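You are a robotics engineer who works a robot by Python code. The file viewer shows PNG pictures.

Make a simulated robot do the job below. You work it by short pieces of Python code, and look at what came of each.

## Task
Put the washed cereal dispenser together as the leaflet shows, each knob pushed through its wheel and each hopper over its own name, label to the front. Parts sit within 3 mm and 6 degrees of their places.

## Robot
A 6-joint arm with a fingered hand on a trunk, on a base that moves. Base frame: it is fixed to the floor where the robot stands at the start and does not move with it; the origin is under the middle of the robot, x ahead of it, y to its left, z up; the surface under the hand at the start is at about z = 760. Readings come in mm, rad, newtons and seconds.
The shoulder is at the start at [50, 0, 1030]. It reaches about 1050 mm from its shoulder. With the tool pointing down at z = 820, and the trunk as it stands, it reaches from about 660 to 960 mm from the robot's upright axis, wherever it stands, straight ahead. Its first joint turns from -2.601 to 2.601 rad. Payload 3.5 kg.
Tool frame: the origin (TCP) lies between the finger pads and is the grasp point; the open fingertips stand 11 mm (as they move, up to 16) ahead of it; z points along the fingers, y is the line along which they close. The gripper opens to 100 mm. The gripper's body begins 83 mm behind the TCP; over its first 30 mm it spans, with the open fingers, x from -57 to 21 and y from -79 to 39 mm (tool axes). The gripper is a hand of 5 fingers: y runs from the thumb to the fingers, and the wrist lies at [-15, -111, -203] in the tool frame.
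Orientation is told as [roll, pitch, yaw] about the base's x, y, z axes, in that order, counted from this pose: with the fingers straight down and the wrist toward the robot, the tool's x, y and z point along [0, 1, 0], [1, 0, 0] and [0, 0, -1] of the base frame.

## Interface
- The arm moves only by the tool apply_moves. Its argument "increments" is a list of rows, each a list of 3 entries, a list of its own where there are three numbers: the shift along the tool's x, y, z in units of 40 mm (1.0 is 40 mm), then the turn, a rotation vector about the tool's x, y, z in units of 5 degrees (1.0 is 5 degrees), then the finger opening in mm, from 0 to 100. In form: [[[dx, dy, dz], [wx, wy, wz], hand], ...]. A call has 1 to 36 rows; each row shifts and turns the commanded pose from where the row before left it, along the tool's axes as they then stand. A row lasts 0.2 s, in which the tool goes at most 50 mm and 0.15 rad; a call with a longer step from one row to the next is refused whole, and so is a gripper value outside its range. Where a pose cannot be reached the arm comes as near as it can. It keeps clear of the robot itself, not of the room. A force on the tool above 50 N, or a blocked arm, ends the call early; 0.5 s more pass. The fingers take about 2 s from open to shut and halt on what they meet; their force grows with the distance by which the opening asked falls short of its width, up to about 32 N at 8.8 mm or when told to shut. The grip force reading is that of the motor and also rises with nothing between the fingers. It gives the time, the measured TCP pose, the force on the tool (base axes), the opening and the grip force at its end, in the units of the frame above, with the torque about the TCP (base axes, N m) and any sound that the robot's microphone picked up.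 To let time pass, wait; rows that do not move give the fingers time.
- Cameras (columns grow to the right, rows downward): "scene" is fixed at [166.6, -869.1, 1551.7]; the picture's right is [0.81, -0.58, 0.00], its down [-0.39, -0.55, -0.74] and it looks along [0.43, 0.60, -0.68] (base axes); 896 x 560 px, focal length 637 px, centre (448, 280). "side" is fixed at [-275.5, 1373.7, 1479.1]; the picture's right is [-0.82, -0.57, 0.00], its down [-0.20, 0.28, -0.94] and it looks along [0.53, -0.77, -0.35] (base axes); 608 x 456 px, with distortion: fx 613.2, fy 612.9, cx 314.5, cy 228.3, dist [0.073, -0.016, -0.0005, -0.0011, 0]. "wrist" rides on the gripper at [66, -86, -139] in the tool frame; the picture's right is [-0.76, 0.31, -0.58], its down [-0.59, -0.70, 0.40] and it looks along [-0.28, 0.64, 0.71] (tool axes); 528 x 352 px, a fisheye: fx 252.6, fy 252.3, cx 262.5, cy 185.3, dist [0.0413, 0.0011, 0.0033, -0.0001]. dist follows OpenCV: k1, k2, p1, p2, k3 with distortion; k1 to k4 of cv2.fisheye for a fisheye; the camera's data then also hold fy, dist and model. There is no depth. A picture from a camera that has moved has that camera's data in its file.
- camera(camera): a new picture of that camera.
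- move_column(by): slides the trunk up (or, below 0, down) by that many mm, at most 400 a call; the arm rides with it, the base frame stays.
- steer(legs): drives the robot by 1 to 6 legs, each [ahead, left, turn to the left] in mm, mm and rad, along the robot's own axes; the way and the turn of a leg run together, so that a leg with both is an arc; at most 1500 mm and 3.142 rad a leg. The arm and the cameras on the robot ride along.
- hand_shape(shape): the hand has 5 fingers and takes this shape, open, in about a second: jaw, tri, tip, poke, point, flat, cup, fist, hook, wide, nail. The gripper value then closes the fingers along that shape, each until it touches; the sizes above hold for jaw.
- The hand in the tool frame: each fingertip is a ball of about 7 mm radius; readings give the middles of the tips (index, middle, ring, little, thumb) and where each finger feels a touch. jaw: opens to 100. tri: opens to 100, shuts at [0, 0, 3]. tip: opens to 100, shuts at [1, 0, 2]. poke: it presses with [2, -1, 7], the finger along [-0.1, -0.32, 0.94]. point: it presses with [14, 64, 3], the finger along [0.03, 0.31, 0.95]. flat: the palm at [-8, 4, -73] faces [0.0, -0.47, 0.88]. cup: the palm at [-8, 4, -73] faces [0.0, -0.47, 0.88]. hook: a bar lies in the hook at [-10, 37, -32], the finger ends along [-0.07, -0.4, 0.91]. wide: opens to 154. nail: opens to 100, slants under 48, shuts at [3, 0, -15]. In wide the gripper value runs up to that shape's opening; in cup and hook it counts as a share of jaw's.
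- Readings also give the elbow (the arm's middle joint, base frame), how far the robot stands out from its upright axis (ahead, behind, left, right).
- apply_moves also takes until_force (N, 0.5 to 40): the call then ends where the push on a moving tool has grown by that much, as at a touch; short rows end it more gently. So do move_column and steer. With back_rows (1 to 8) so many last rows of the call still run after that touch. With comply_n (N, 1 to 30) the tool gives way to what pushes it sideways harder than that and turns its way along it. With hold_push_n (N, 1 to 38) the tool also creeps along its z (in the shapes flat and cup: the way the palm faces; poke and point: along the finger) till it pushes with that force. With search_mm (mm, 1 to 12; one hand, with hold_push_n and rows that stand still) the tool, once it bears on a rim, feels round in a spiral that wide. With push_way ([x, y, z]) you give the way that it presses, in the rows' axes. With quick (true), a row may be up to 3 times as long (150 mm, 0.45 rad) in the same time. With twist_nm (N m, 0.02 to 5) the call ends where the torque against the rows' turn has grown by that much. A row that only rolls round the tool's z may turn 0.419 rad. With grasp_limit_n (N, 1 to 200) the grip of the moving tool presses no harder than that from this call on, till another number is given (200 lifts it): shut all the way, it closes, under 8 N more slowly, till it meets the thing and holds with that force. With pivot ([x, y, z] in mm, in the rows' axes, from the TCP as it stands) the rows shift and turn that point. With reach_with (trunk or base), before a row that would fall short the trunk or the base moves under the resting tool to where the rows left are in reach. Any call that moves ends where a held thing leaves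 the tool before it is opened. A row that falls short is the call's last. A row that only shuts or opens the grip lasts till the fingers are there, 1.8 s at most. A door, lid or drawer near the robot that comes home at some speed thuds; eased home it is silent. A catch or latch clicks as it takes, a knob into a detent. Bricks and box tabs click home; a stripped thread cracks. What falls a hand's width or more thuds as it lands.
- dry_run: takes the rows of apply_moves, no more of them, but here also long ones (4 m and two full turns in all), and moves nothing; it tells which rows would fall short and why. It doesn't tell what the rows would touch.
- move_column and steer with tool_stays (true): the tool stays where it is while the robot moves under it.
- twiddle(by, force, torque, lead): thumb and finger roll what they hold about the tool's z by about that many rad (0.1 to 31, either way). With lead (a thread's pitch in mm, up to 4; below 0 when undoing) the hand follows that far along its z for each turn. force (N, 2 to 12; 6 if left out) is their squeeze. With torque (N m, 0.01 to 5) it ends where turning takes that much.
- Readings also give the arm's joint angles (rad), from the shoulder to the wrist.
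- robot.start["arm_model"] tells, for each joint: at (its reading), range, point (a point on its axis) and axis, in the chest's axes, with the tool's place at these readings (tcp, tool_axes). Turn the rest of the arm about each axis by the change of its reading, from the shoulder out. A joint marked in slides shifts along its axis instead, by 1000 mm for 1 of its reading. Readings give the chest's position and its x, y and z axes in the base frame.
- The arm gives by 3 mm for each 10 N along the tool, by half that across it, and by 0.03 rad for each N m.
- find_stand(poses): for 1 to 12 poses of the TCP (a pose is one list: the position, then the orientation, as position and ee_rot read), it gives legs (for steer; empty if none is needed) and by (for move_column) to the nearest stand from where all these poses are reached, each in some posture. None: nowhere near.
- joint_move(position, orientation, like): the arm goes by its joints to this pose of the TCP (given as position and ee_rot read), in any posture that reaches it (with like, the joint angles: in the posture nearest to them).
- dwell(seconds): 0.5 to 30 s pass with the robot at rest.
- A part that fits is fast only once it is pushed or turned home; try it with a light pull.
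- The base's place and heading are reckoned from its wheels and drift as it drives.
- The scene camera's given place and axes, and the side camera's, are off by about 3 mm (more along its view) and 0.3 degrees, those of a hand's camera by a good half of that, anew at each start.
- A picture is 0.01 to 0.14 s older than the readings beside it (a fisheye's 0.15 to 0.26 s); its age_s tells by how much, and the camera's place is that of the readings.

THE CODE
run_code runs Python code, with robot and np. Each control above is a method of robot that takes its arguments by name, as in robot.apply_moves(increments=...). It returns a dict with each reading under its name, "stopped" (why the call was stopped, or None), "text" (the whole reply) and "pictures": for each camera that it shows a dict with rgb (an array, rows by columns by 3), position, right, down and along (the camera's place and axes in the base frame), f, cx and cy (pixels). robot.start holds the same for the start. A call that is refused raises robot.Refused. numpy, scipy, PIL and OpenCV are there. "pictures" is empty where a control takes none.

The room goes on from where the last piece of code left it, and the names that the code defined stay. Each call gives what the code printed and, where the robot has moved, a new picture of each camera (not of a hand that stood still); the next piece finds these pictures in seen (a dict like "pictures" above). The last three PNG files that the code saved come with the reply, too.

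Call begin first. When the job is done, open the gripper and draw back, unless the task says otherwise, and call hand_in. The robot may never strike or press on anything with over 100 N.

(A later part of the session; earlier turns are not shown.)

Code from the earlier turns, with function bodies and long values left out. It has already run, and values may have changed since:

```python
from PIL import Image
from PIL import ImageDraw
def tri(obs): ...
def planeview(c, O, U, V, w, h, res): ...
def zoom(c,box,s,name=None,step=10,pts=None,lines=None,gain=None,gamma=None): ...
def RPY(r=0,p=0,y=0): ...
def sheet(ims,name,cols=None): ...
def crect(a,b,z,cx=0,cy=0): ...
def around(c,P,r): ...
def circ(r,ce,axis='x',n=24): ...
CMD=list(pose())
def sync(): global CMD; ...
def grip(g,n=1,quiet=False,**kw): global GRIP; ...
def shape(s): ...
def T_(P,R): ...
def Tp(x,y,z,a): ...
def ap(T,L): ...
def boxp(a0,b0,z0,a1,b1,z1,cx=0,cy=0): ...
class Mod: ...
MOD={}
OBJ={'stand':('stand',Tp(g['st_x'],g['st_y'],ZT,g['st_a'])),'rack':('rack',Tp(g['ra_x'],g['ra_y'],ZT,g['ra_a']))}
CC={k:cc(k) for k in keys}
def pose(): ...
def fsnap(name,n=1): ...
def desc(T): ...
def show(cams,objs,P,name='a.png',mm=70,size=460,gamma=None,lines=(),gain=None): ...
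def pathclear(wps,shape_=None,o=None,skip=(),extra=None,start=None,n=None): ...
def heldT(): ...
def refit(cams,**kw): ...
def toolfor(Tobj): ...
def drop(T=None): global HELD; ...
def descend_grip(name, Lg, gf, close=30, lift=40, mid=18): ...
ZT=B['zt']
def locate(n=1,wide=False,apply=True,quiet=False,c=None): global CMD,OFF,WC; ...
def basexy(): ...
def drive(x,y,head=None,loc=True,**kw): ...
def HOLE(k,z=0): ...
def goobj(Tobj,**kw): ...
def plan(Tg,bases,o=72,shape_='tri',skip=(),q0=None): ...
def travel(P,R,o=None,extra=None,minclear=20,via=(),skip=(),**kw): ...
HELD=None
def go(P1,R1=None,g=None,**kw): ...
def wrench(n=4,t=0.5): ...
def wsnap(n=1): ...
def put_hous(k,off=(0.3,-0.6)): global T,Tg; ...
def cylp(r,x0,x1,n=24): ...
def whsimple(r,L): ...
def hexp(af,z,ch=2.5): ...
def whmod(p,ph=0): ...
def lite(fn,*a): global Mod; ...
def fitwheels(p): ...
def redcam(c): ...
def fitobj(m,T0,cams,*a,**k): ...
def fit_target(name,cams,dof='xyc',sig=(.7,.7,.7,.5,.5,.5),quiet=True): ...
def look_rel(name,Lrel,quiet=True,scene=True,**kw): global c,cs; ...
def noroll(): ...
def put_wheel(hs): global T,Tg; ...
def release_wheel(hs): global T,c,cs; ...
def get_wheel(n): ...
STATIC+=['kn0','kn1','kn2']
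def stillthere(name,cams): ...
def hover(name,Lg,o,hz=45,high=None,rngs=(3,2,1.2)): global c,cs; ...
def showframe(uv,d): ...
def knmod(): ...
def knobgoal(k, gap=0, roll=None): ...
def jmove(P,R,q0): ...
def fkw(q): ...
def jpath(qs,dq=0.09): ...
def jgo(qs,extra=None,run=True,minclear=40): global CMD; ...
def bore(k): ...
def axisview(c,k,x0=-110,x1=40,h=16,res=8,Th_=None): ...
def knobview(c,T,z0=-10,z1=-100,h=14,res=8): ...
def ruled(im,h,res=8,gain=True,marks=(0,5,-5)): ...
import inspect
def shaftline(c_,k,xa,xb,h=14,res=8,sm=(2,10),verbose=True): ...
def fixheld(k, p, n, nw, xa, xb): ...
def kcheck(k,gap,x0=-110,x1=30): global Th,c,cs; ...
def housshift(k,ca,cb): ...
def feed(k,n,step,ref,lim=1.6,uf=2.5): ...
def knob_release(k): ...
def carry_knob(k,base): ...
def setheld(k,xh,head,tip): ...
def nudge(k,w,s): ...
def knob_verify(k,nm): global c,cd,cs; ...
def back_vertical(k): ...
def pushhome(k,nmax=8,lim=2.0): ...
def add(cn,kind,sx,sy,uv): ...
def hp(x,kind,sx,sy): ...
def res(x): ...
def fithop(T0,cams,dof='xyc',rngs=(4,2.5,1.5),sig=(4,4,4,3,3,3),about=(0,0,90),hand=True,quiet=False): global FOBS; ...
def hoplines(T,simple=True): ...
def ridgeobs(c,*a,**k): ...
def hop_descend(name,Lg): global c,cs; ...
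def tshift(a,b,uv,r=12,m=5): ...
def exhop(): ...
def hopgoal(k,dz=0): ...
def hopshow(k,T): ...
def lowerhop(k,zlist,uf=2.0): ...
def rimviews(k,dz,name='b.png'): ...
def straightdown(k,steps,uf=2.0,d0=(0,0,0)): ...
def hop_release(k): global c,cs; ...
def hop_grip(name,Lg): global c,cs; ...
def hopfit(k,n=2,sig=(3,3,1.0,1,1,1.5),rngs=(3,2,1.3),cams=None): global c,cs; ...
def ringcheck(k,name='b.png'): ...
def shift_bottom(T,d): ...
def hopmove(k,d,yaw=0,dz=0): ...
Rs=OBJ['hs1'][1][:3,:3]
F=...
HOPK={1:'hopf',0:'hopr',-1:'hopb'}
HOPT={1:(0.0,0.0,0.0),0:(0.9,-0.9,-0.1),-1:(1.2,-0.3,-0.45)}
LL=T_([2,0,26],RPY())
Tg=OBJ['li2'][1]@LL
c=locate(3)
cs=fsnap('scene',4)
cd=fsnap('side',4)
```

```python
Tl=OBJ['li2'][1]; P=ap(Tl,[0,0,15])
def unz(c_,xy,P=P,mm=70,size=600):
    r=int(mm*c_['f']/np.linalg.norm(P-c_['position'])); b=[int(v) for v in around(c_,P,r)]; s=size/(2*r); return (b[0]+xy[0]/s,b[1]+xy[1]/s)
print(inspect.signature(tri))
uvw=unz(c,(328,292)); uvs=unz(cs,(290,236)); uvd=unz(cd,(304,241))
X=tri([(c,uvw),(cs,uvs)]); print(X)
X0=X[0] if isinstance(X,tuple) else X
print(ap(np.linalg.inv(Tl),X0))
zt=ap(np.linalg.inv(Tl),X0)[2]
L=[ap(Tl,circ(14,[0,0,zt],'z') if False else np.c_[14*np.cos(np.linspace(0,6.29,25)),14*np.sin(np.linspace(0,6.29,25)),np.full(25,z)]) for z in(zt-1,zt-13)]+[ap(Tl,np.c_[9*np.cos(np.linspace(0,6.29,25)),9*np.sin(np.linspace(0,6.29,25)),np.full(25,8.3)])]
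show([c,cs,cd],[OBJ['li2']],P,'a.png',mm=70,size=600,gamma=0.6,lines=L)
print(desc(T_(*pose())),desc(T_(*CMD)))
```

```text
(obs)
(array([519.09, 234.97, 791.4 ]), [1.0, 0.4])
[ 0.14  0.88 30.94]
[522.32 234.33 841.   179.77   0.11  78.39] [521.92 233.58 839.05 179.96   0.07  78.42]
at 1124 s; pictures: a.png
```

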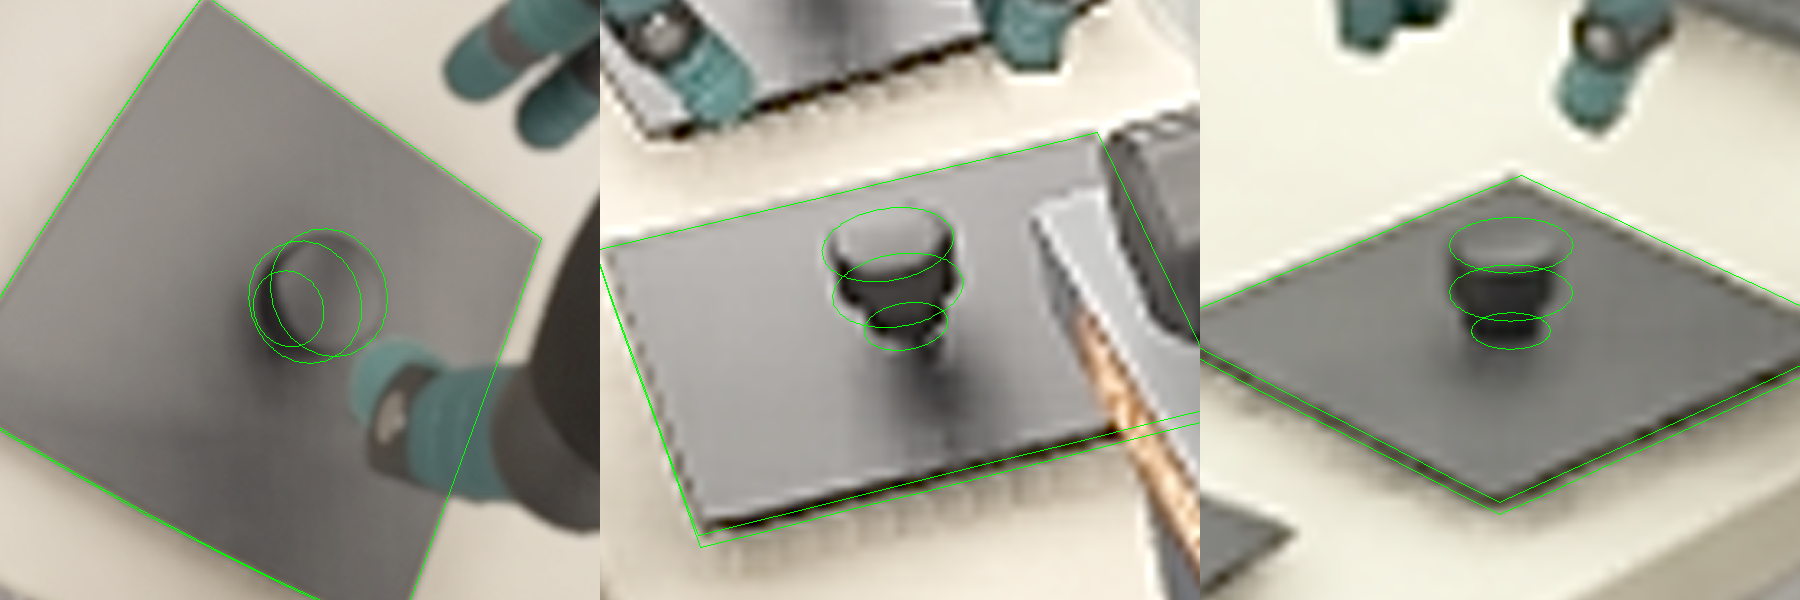

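```python
def ring_(r,z,n=12): a=np.linspace(0,2*np.pi,n+1); return np.c_[r*np.cos(a),r*np.sin(a),np.full(n+1,z)]
MOD['lid0']=MOD['lid']
MOD['lid']=Mod([crect(113.8,113.8,10.4),crect(113.8,113.8,7.4)],[boxp(113.8,113.8,7.4,113.8,113.8,10.4),boxp(100,100,0,100,100,7.4),np.r_[ring_(13,21),ring_(13,32)]])
sync()
for nm in('li1','li2','li3'): STATIC.remove(nm)
c=locate(2); cs=fsnap('scene',4)
for nm in('li1','li2','li3'):
    T=fitobj('lid',OBJ[nm][1],[c,cs,CC['sc_k']],'xyzc',skip=[nm]); T[2,3]=ZT
    T=fitobj('lid',T,[c,cs,CC['sc_k']],'xyc',skip=[nm]); OBJ[nm]=('lid',T); print(desc(T))
STATIC+=['li1','li2','li3']
LL=T_([1.5,0,30],RPY())
ok=descend_grip('li2',LL,10,close=8,lift=25,mid=22); print(ok)
print(wrench())
c=locate(); cs=fsnap('scene',2); T=refit([c,cs],dof='xyzabc',about=(0,0,26),sig=(2,2,2,3,3,3)); print(desc(T)); print(HELD[2].round(2))
show([c,cs],[('lid',T)],ap(T,[0,0,15]),'a.png',mm=90,size=650,gamma=0.6)
```

```text
locate n 74 med 0.12 corr [ 0.79 -0.56 -1.58 -0.01  0.21 -0.01] sd [0.37 0.66 0.51]
fit lid d [ 0.73 -0.07 -1.71  0.    0.   -0.03] sd [0.19 0.16 0.35 0.17] [(74, 0.23), (47, 0.34), (47, 0.3)]
fit lid d [-0.76 -0.15  0.    0.    0.    0.11] sd [0.15 0.15 0.19] [(62, 0.24), (45, 0.25), (45, 0.24)]
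[561.72 388.63 760.45   0.     0.    -3.94]
fit lid d [ 0.77  0.27 -0.75  0.    0.   -0.2 ] sd [0.12 0.12 0.23 0.14] [(75, 0.1), (65, 0.23), (65, 0.16)]
fit lid d [-0.14  0.01  0.    0.    0.   -0.03] sd [0.12 0.13 0.15] [(75, 0.18), (65, 0.25), (65, 0.17)]
[519.4  234.42 760.45   0.     0.   -11.96]
fit lid d [ 0.41 -0.49 -1.17  0.    0.   -0.18] sd [0.36 0.33 0.31 0.34] [(41, 0.1), (47, 0.13), (67, 0.2)]
fit lid d [-0.68 -0.79  0.    0.    0.   -0.3 ] sd [0.28 0.31 0.36] [(50, 0.44), (46, 0.13), (67, 0.21)]
[735.68 208.13 760.45   0.     0.   -34.43]
clear (19.0, 'table', [9, 32, 4], array([521., 234., 790.]))
locate n 238 med 0.22 corr [-0.51  0.19  1.41  0.11  0.37 -0.24] sd [0.17 0.16 0.35]
fit lid d [-0.02 -0.04  0.    0.    0.    0.  ] sd [0.12 0.12 0.14] [(67, 0.19), (59, 0.23)]
score 107.95918844819799
stop None | p [517.5, 231.5, 789.7] rpy [  0.3  -0.5 -11.9] | F [-0.6, 0.3, -0.4] T [-0.01, 0.02, -0.02] | open 49.3 gf 0.1 | q [-0.103, 1.168, 0.0, 0.072, -0.37, -0.572, 0.588] | t 1128.1
    err [ 0.42  0.77 -0.75  0.17 -0.56 -0.28]
locate n 214 med 0.21 corr [-0.19  0.27  0.09  0.18 -0.34 -0.26] sd [0.17 0.13 0.33]
stop None | p [517.4, 231.5, 789.8] rpy [  0.3  -0.5 -11.9] | F [-0.5, -0.2, -0.3] T [-0.01, -0.02, 0.02] | open 17.4 gf 9.5 | q [-0.103, 1.168, 0.0, 0.072, -0.37, -0.572, 0.59] | t 1130.5
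    touch: [[6.6, 10.4, 4.4], [-6.6, 9.0, 3.8], -, -, [0.9, -13.7, 3.2]]
   tips [[8.4, 13.7, 4.1], [-9.0, 13.8, 3.4], [-22.9, -18.9, -49.4], [-32.1, -18.4, -60.6], [0.1, -16.9, 2.2]]
stop None | p [516.9, 232.3, 815.3] rpy [  0.2  -0.5 -11.3] | F [-0.4, 1.5, -0.7] T [-0.02, -0.02, 0.02] | open 17.3 gf 10.1 | q [-0.101, 1.21, 0.0, 0.063, -0.342, -0.607, 0.548] | t 1132.2
    touch: [[6.9, 9.9, 3.5], [-7.6, 9.5, 3.7], -, -, [1.3, -12.7, 3.2]]
    err [-0.02  1.01 -0.24 -0.12 -0.2   0.54]
True
(array([ 0.15, -0.17, -0.32]), array([ 0.  , -0.01,  0.01]))
locate n 182 med 0.24 corr [-0.06  0.25 -0.19 -0.03 -0.05  0.48] sd [0.29 0.24 0.41]
fit lid d [ 1.48 -0.2  -0.54 -0.45  0.67 -1.35] sd [0.15 0.17 0.32 0.52 0.36 0.15] [(66, 0.17), (60, 0.16)]
[520.51 234.19 784.73  -0.6    0.51 -12.82]
[[-0.02  1.    0.01 -0.53]
 [ 1.    0.02  0.02 -0.19]
 [ 0.01  0.01 -1.   30.63]
 [ 0.    0.    0.    1.  ]]
at 1135 s; pictures: scene, wrist, side, a.png
```

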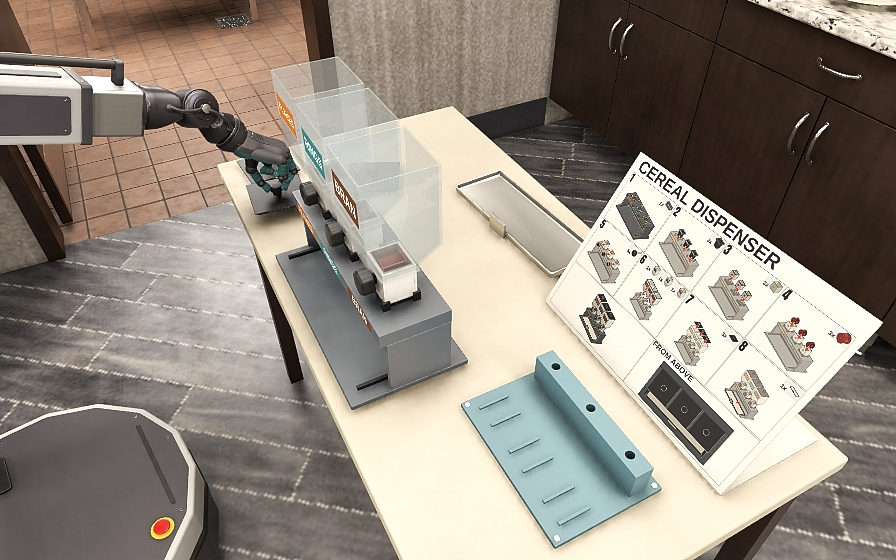

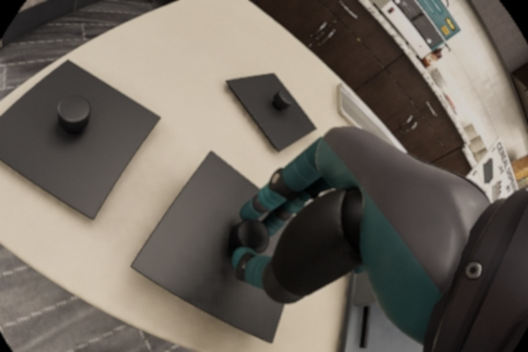

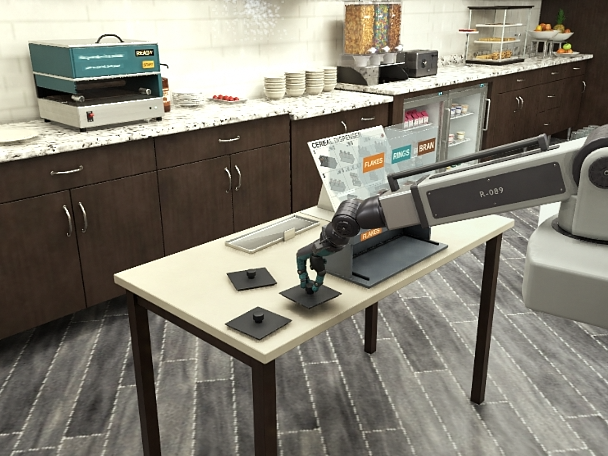

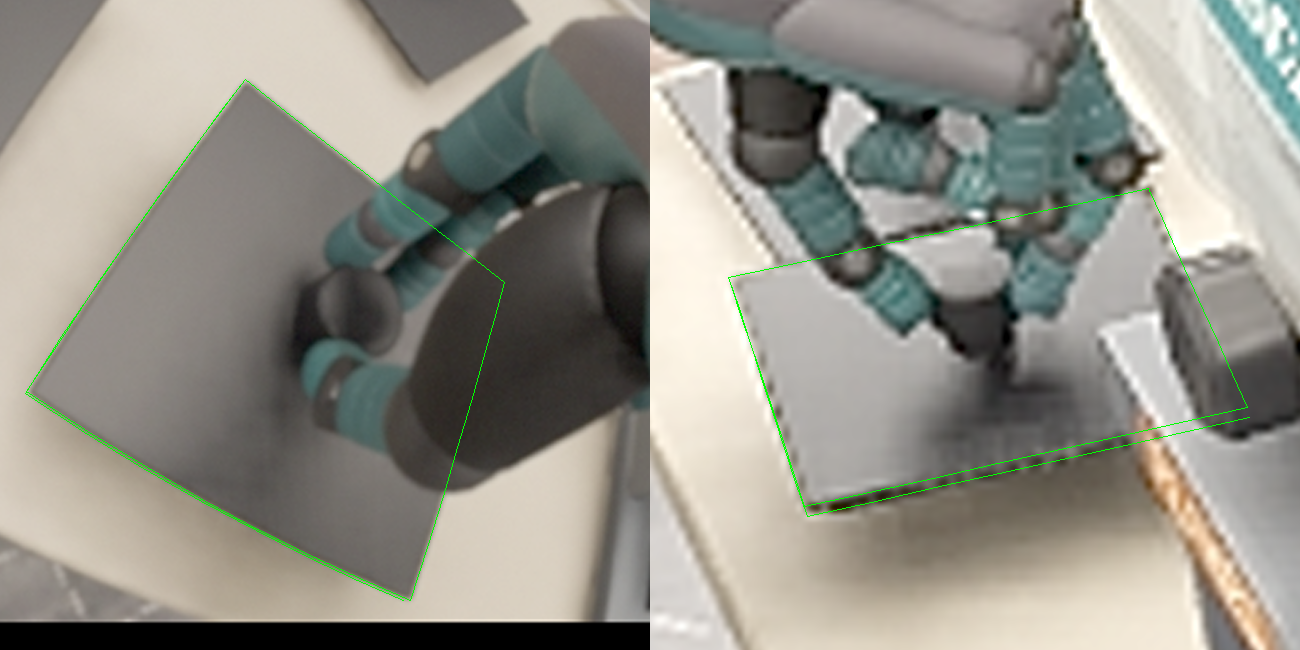

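```python
def exlid(): return np.array([np.r_[ap(HELD[2],[x,y,6]),8] for x in np.linspace(-51,51,7) for y in np.linspace(-51,51,7)])
def lidgoal(k,dz=0): return OBJ[HOPK[k]][1]@Tp(0,0,180-7.4+dz,0)
def lid_carry(k,dz=38):
    P,R=toolfor(lidgoal(k,dz)); zc=1235
    via=[(np.r_[CMD[0][:2],950],CMD[1]),(np.array([max(CMD[0][0],535) if CMD[0][0]<650 else 640,max(CMD[0][1],235) if CMD[0][1]<300 else 300,zc]),R),(np.r_[P[:2],zc],R)]
    w=pathclear(via+[(P,R)],o=18,extra=exlid(),skip=['table']); print(w); assert w[0]>15
    for Pv,Rv in via+[(P,R)]: r=go(Pv,Rv,step=22,quiet=True,tol=14)
    print(r['touch'])
def lidfit(k,n=2):
    global c,cs
    c=locate(n); cs=fsnap('scene',3)
    T=refit([c,cs],dof='xyzabc',about=(0,0,26),sig=(2,2,1,2,2,2),skip=list(HOPK.values())); print('lid in goal frame',desc(np.linalg.inv(lidgoal(k))@T),'in tool',HELD[2][:3,3].round(1)); return T
def rimline(k): return [ap(OBJ[HOPK[k]][1],crect(107.6,107.6,180))]
lid_carry(-1)
c=locate(wide=True)
T=lidfit(-1)
show([c,cs],[('lid',T)],ap(lidgoal(-1),[0,0,25]),'a.png',mm=95,size=800,gamma=0.8,lines=rimline(-1))
```

```text
(28.6, 'hopb', [-50, -52, 23], array([ 505., -261., 1199.]))
[[5.9, 9.1, 4.3], [-6.9, 8.7, 4.6], None, None, [0.4, -13.3, 3.0]]
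locate n 117 med 0.08 corr [ 1.79 -0.78  0.4  -0.01 -0.13  0.2 ] sd [0.93 1.28 0.59]
locate n 117 med 0.09 corr [-0.03 -0.01  0.03 -0.   -0.    0.  ] sd [0.73 0.88 0.57]
fit lid d [-0.45  0.16  0.67 -1.27 -0.77 -1.32] sd [0.16 0.14 0.36 0.4  0.26 0.17] [(58, 0.22), (64, 0.3)]
lid in goal frame [ 1.88 -0.94 39.11 -1.12 -1.09 -1.1 ] in tool [-0.9 -0.2 29.9]
at 1147 s; pictures: scene, wrist, side, a.png
```

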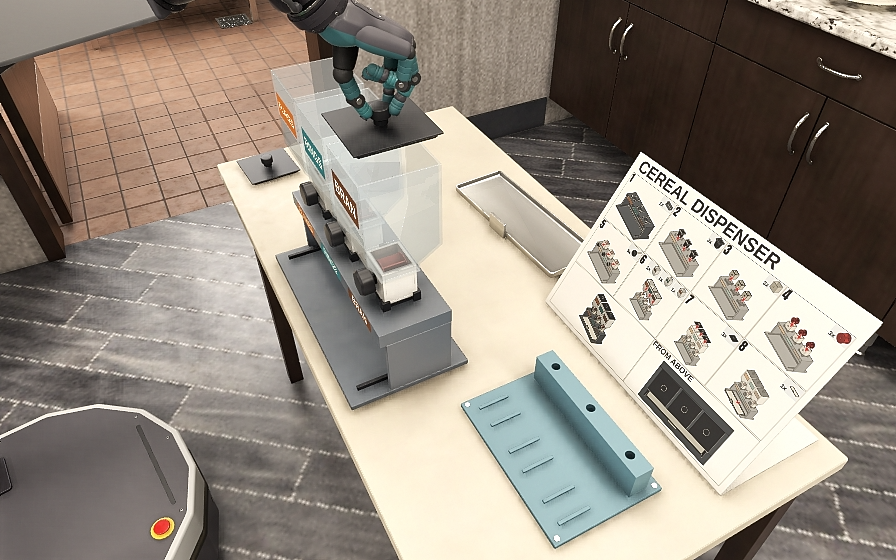

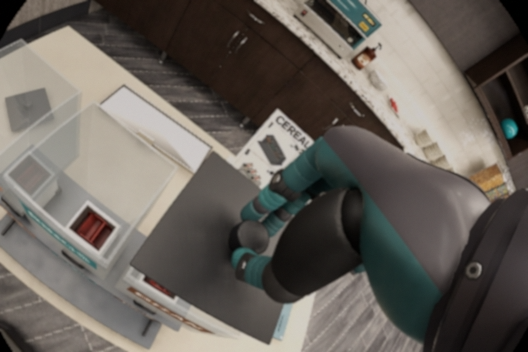

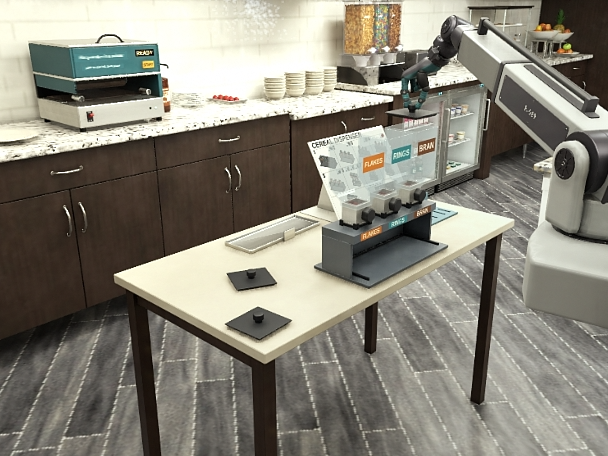

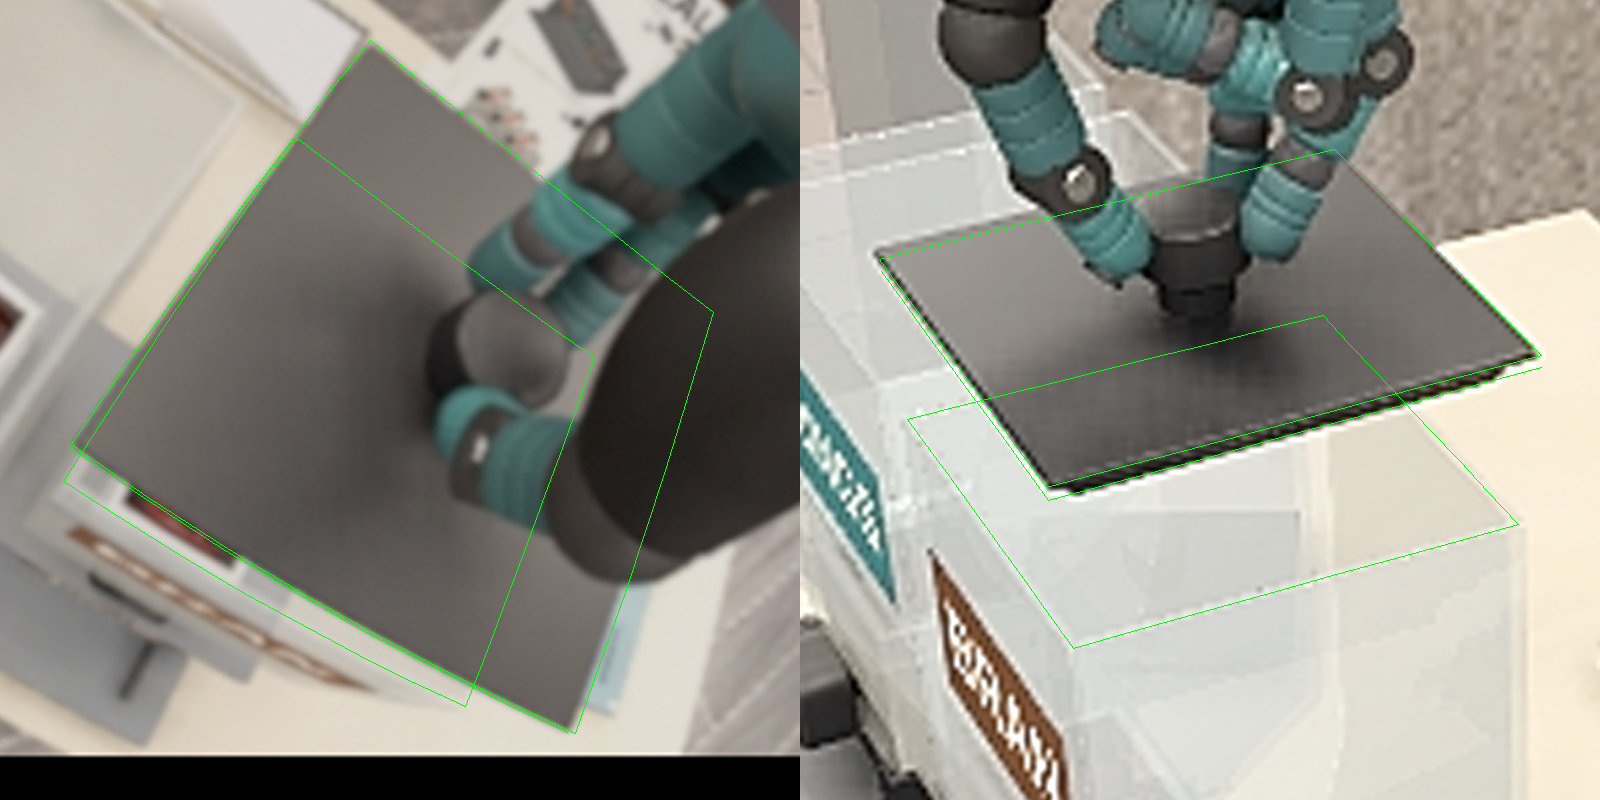

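```python
def lidrel(k):
    global c,cs
    c=locate(3); cs=fsnap('scene',4); nm=HOPK[k]; sk=list(HOPK.values())
    Tl=refit([c,cs],dof='xyzabc',about=(0,0,26),sig=(1.5,1.5,0.7,1.5,1.5,2),skip=sk)
    OBJ['_lid']=('lid',Tl); out=[]
    try:
        for cam in(c,cs):
            Th_=fithop(OBJ[nm][1],[cam],'xyc',about=(0,0,180),sig=(2,2,1,1,1,0.4),rngs=(4,2.5,1.5))
            Tl_=fitobj('lid',Tl,[cam],'xyc',skip=sk+['_lid'],quiet=True)
            L=np.linalg.inv(Th_@Tp(0,0,172.6,0))@Tl_; print('  ',cam['cam'],'lid on hopper',desc(L)); out.append(desc(L))
    finally: OBJ.pop('_lid')
    print('   model',desc(np.linalg.inv(lidgoal(k))@Tl))
    show([c,cs],[('lid',Tl)],ap(lidgoal(k),[0,0,5]),'a.png',mm=100,size=800,gamma=0.8,lines=hoplines(OBJ[nm][1])[:3])
    return out
r=goobj(lidgoal(-1,24),step=5,until_force=2,quiet=True); print(r['stopped'])
o=lidrel(-1)
```

```text
None
locate n 124 med 0.12 corr [-0.6  -0.   -0.21  0.08  0.17 -0.08] sd [0.69 0.85 0.56]
fit lid d [ 0.01 -0.27  0.68  1.1   0.82  1.09] sd [0.15 0.12 0.26 0.29 0.25 0.14] [(63, 0.27), (70, 0.34)]
hop d [-2.35  0.34  0.    0.    0.    0.19] sd [0.3  1.98 0.23] [('wrist', 51, 0.11)]
   wrist lid on hopper [ 1.28  0.09 24.48  1.03  1.15  0.84]
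hop d [-0.11  0.39  0.    0.    0.    0.04] sd [0.18 0.37 0.21] [('scene', 68, 0.19), ('scene', 52, 0.31)]
   scene lid on hopper [-0.94  0.21 24.48  1.03  1.15  1.09]
   model [-1.08  0.11 24.48  1.03  1.15  1.02]
at 1149 s; pictures: scene, wrist, side, a.png
```

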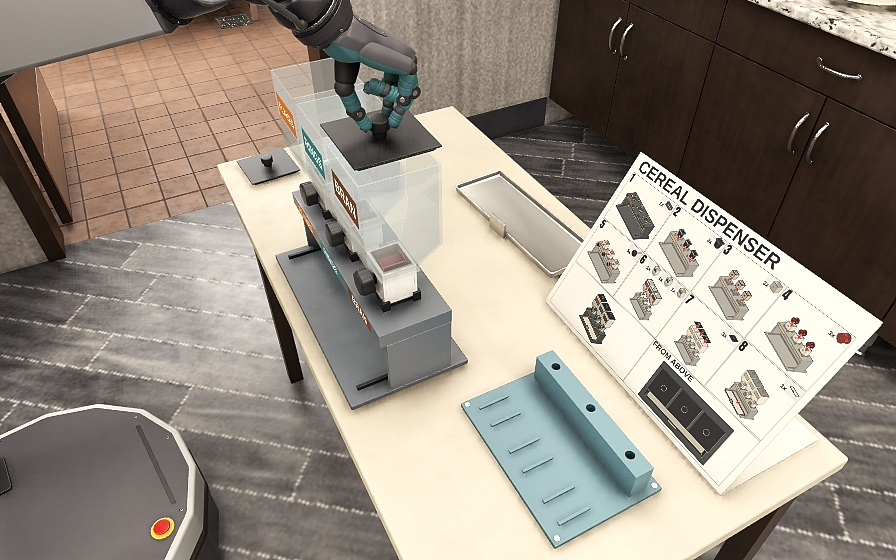

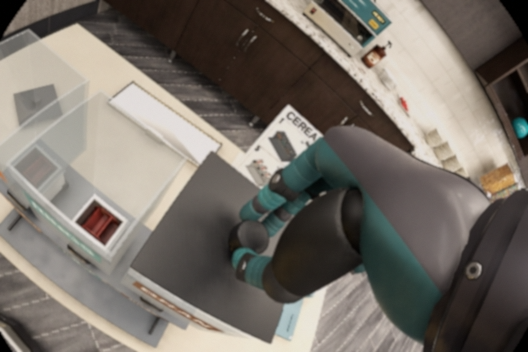

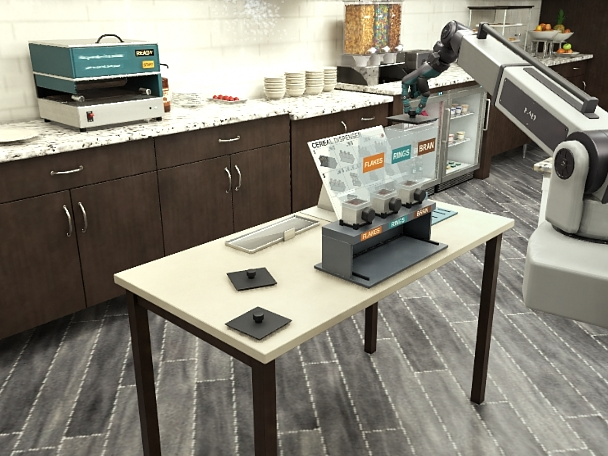

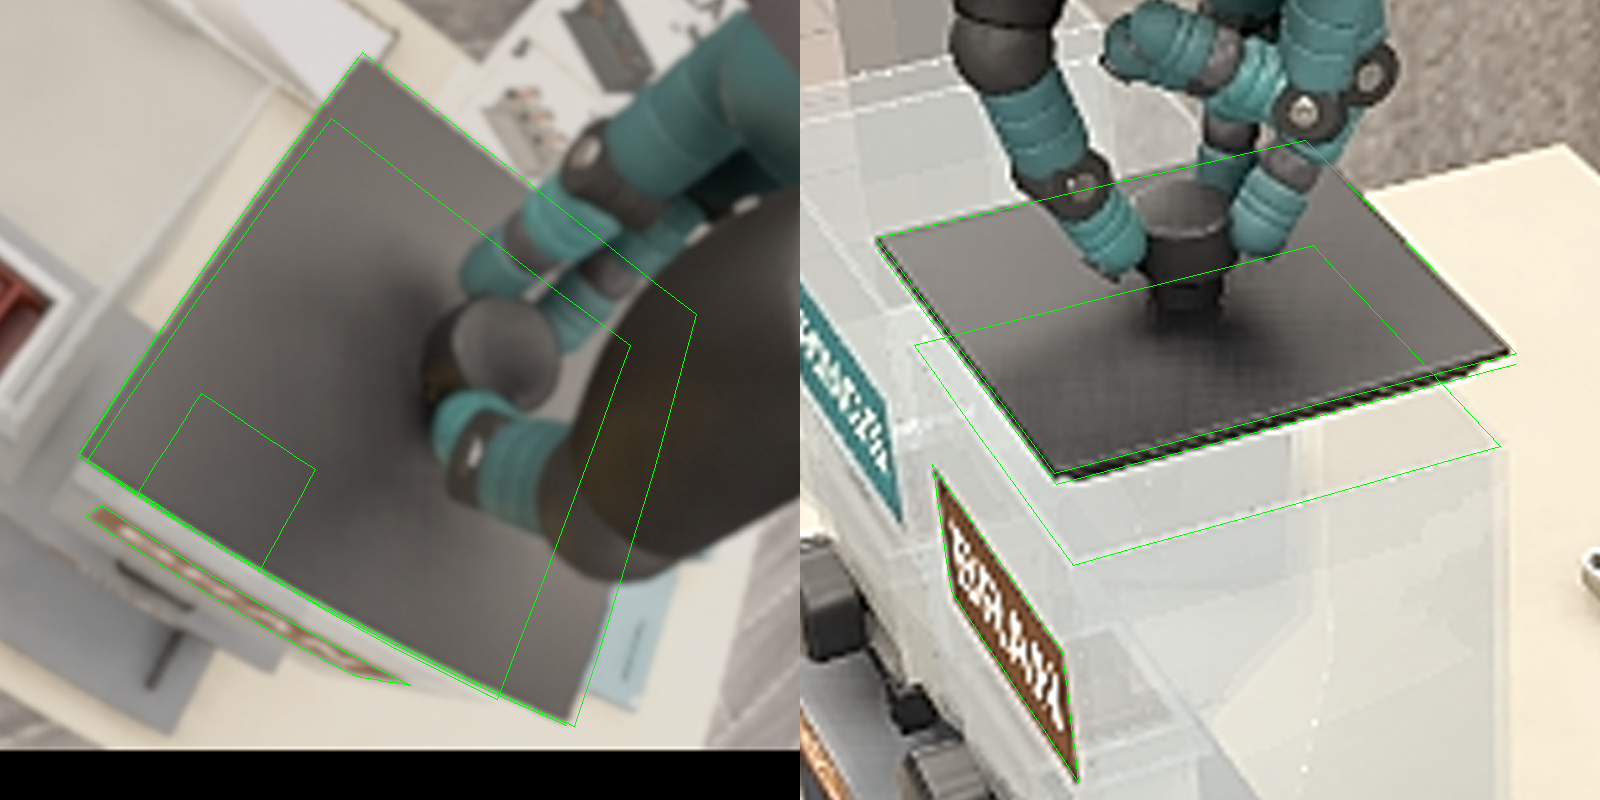

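```python
cs8=fsnap('scene',10); T=heldT(); ims=[]
for yy in(-56.5,-51.5):
    im=planeview(cs8,ap(T,[-70,yy,20]),T[:3,0],-T[:3,2],140,32,10); I=Image.fromarray((255*(im/255.)**0.6).astype(np.uint8)); d=ImageDraw.Draw(I)
    for x in range(-60,61,5): d.line([((x+70)*10,0),((x+70)*10,12 if x%10 else 25)],fill=(0,255,0))
    for z in(10.4,7.4,0): 
        for x in range(0,1400,40): d.line([(x,(20-z)*10),(x+6,(20-z)*10)],fill=(0,255,0))
    ims.append(I)
sheet(ims,'a.png',1)
```

```text
at 1149 s; pictures: a.png
```

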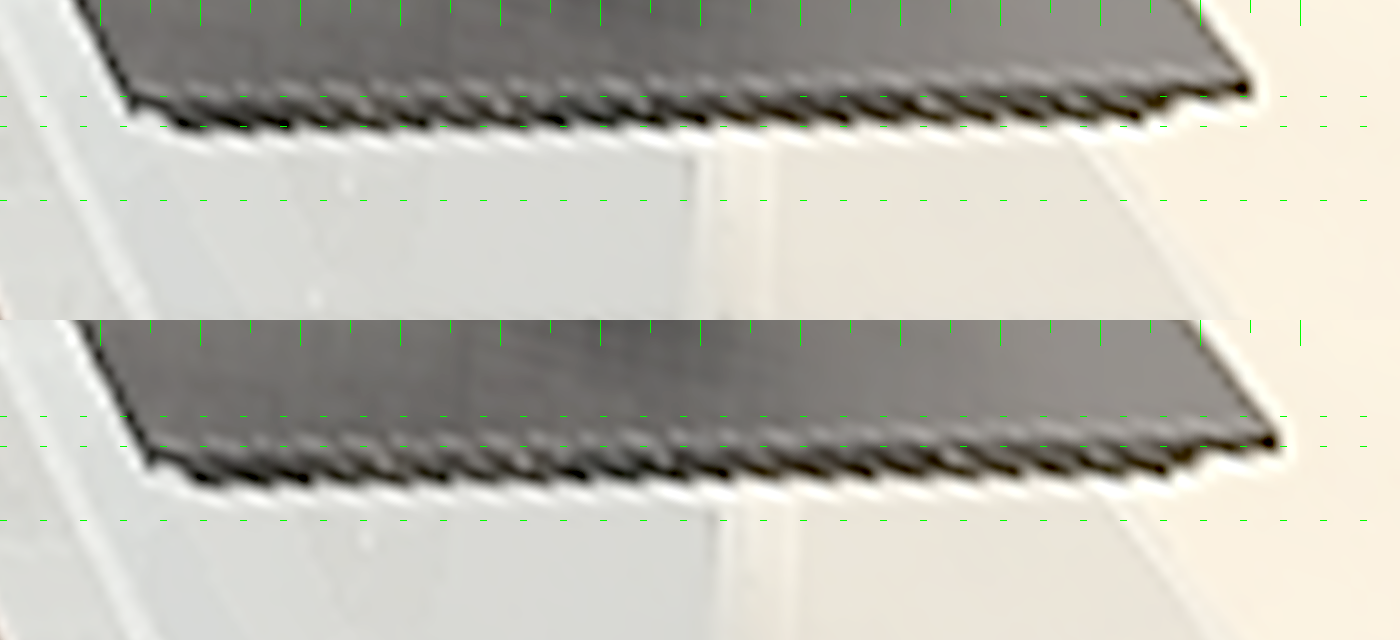

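```python
MOD['lid']=Mod([crect(113.2,113.2,10.4),crect(113.2,113.2,8.2),crect(100,100,0.8)],[boxp(113.2,113.2,8.2,113.2,113.2,10.4),boxp(100,100,0.8,100,100,8.2),np.r_[ring_(13,21),ring_(13,32)]])
def lidgoal(k,dz=0): return OBJ[HOPK[k]][1]@Tp(0,0,180-8.2+dz,0)
T=refit([c,cs8],dof='xyzabc',about=(0,0,26),sig=(1.5,1.5,1,1.5,1.5,2),skip=list(HOPK.values())); print(desc(np.linalg.inv(lidgoal(-1))@T))
r=goobj(lidgoal(-1,13),step=4,until_force=2,quiet=True); print(r['stopped'])
T=lidfit(-1)
show([c,cs],[('lid',T)],ap(lidgoal(-1),[0,0,5]),'a.png',mm=100,size=800,gamma=0.8,lines=rimline(-1))
```

```text
fit lid d [-0.38  0.14 -0.07  0.68 -0.74  0.04] sd [0.13 0.12 0.23 0.26 0.25 0.13] [(65, 0.24), (83, 0.29)]
[-1.2   0.54 25.21  1.8   0.5   1.07]
None
locate n 115 med 0.09 corr [ 0.15 -0.96  0.96  0.05 -0.16  0.18] sd [0.7  0.85 0.57]
fit lid d [ 0.06  0.13 -0.27  0.21  0.08  0.23] sd [0.13 0.12 0.24 0.28 0.24 0.14] [(64, 0.23), (80, 0.23)]
lid in goal frame [ 0.36 -0.67 13.69  0.27 -0.04  0.41] in tool [-0.1 -0.7 29.6]
at 1151 s; pictures: scene, wrist, side, a.png
```

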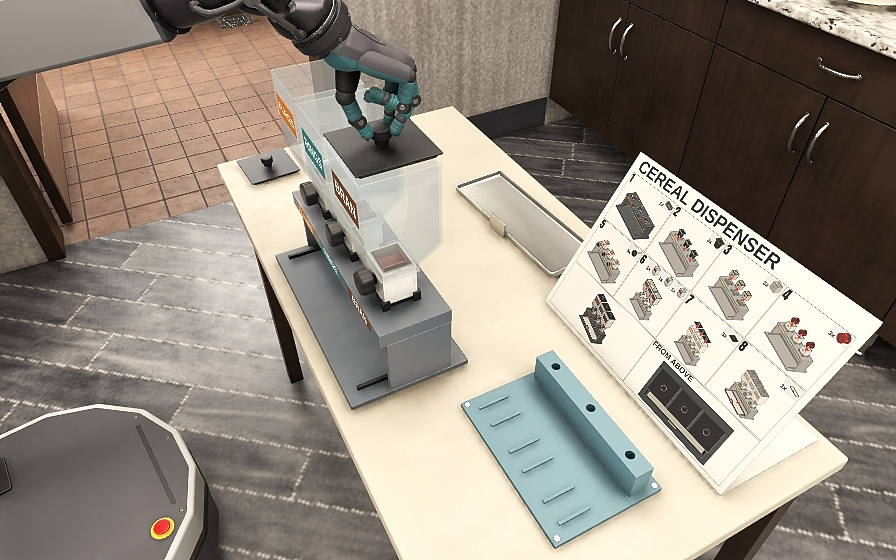

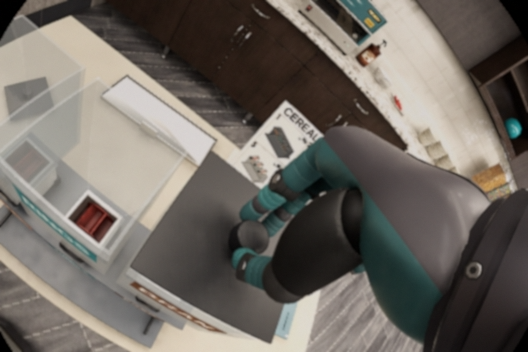

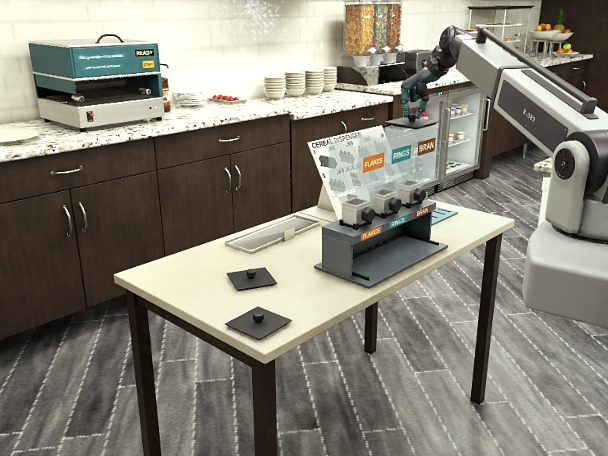

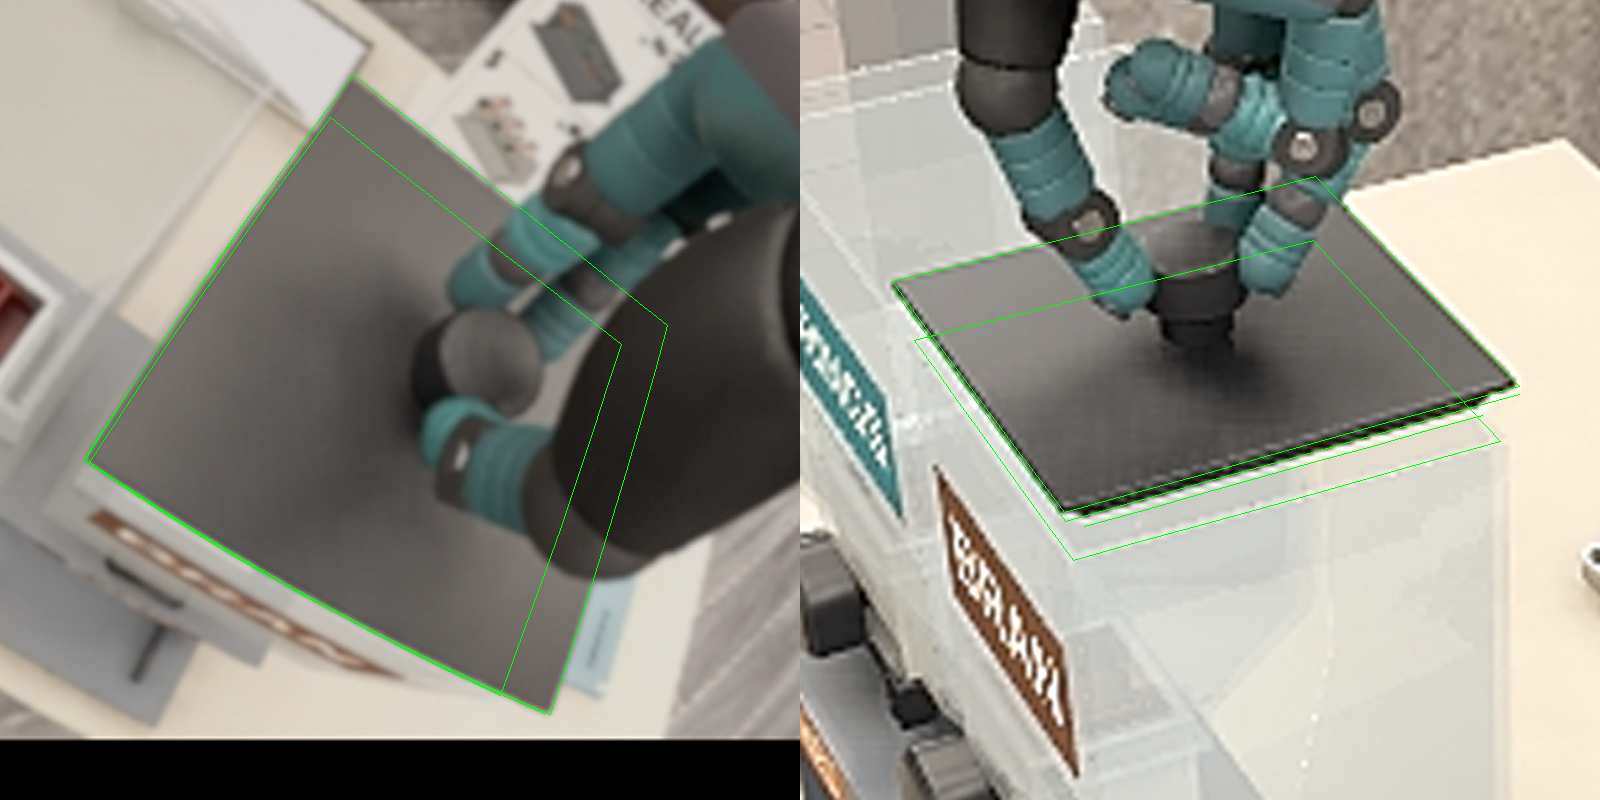

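```python
def lid_down(k,zs=(9,6.5,4,2,1,0,-1,-2,-3),off=(-0.3,0.1)):
    F0=wrench()[0]; print('F0',F0)
    for dz in zs:
        r=goobj(lidgoal(k,dz)@Tp(off[0],off[1],0,0),step=1.5,quiet=True,until_force=2.5); F,Tq=wrench()
        print(dz,'F',(F-F0).round(1),'T',Tq.round(2),bool(r['stopped']))
        if r['stopped'] or F[2]-F0[2]>1.2: return dz
z=lid_down(-1); print(z)
c=locate(2,apply=False); cs=fsnap('scene',4); cd=fsnap('side',4)
show([cs,cd],[],ap(lidgoal(-1),[0,0,5]),'a.png',mm=100,size=800,gamma=0.8)
```

```text
F0 [-0.08  0.08 -0.3 ]
9 F [ 0.2 -0.1 -0.1] T [ 0.  0. -0.] False
6.5 F [ 0.3 -0.2 -0.1] T [0. 0. 0.] False
4 F [-0.6 -0.3 -0.4] T [ 0.   -0.    0.01] False
2 F [-0.  -0.2 -0.2] T [-0.01  0.   -0.01] False
1 F [-0.2 -0.6 -0.5] T [-0.01  0.    0.  ] False
0 F [ 0.2 -0.2  1. ] T [ 0.   -0.02  0.02] False
-1 F [ 0.1 -0.6  2.4] T [ 0.02 -0.02 -0.01] False
-1
locate n 113 med 0.11 corr [-0.31  0.88  0.63 -0.08  0.08 -0.02] sd [0.68 0.84 0.56]
at 1173 s; pictures: scene, wrist, side, a.png
```

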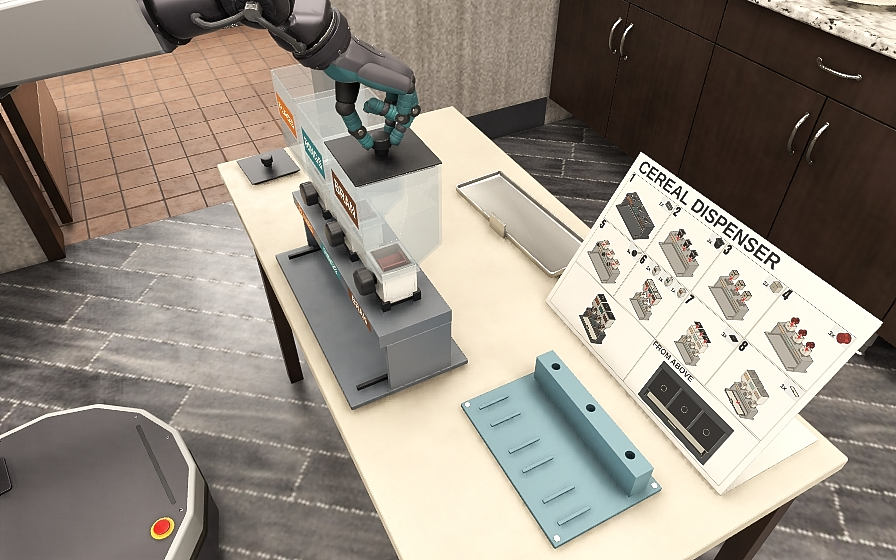

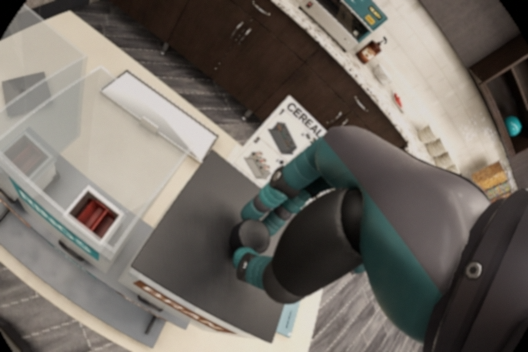

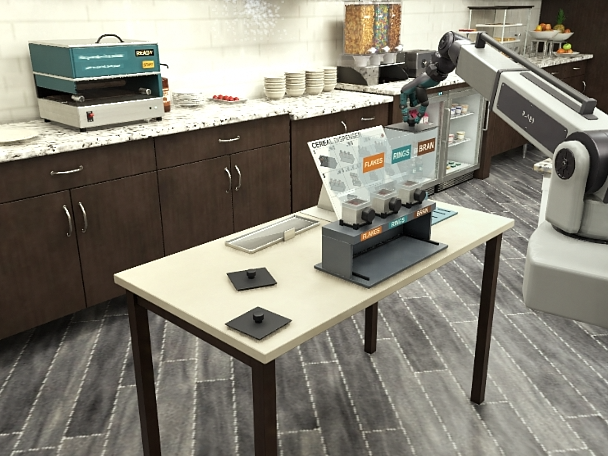

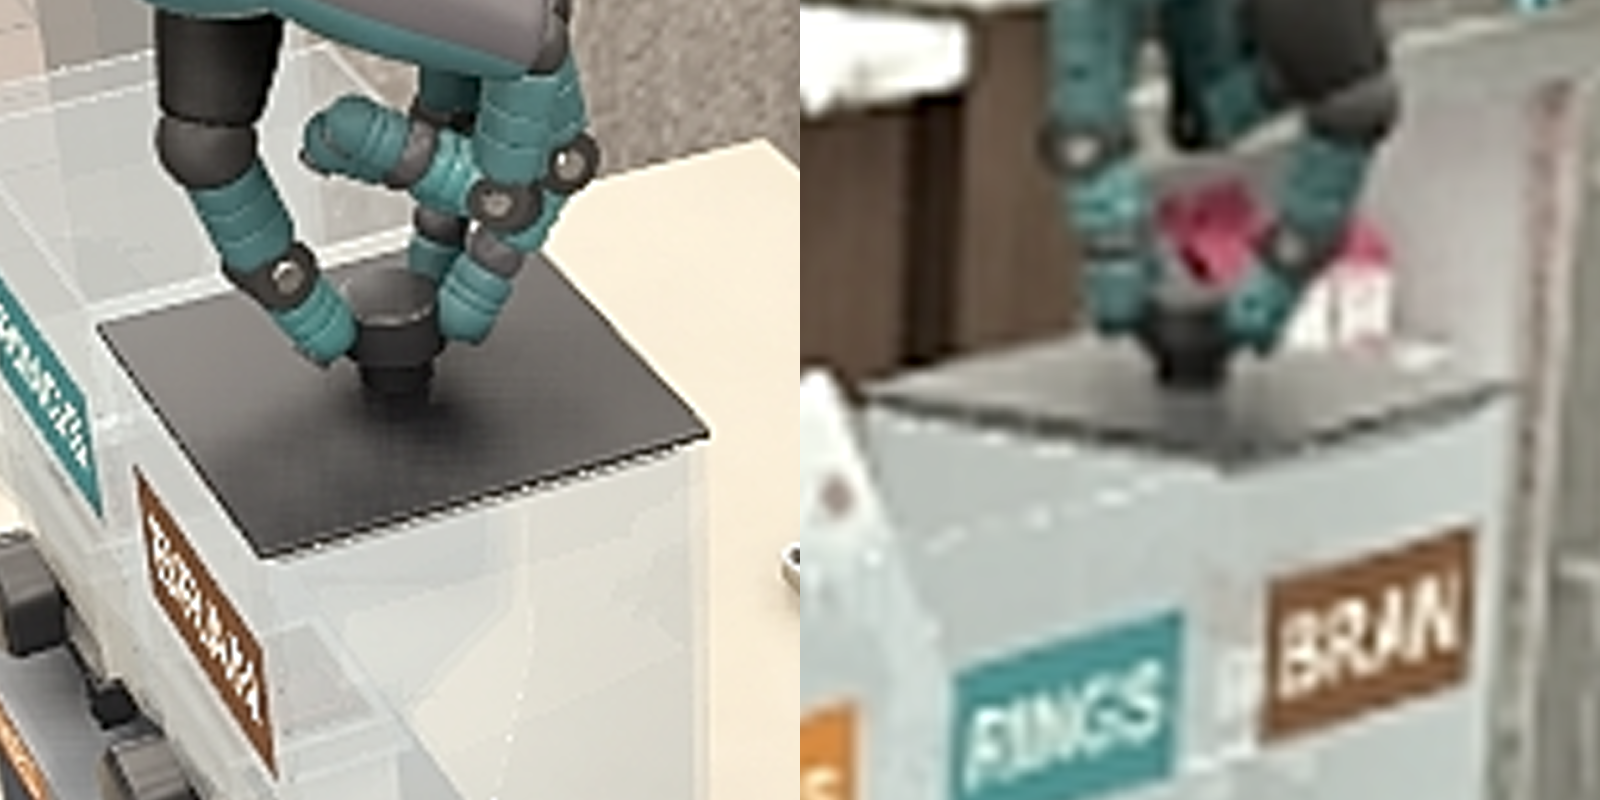

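```python
def lid_release(k):
    global c,cs
    nm=HELD[0]; go(CMD[0]+[0,0,0.5],step=1,quiet=True); drop(lidgoal(k))
    r=grip(46,n=2); assert 'touch' not in r
    r=go(CMD[0]+[0,0,20],step=6,until_force=2.5,quiet=True); print(r['stopped'])
    r=go(CMD[0]+[0,0,35],step=12,quiet=True)
    c=locate(2); cs=fsnap('scene',4); T=fitobj('lid',lidgoal(k),[c,cs],'xyzabc',skip=[nm]+list(HOPK.values()),about=(0,0,8)); OBJ[nm]=('lid',T)
    print('on hopper',desc(np.linalg.inv(lidgoal(k))@T),'vs stand',desc(np.linalg.inv(HOLE(k,56+180-8.2))@T))
    show([c,cs],[('lid',T)],ap(T,[0,0,5]),'a.png',mm=100,size=700,gamma=0.8)
lid_release(-1)
```

```text
stop None | p [502.1, -260.7, 1158.1] rpy [-0.1 -0.3 -7.3] | F [0.5, -0.2, 0.6] T [0.01, 0.02, 0.04] | open 46.4 gf 0.2 | q [0.752, 1.799, 0.0, 0.192, 0.365, -1.257, -0.614] | t 1175.2
   tips [[8.4, 29.3, 4.6], [-9.2, 30.1, 4.3], [-23.9, -16.1, -42.4], [-33.4, -15.8, -48.6], [0.1, -31.0, 2.8]]
None
locate n 126 med 0.07 corr [-0.75  0.71  0.21 -0.09  0.09 -0.05] sd [0.74 0.92 0.56]
fit lid d [-0.25  0.48  0.54  0.81  0.02  0.06] sd [0.13 0.12 0.2  0.21 0.23 0.14] [(76, 0.18), (76, 0.17)]
on hopper [-0.33  0.55  0.55  0.8   0.14  0.06] vs stand [ 0.87  0.25  1.05  0.8   0.14 -0.39]
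at 1178 s; pictures: scene, wrist, side, a.png
```

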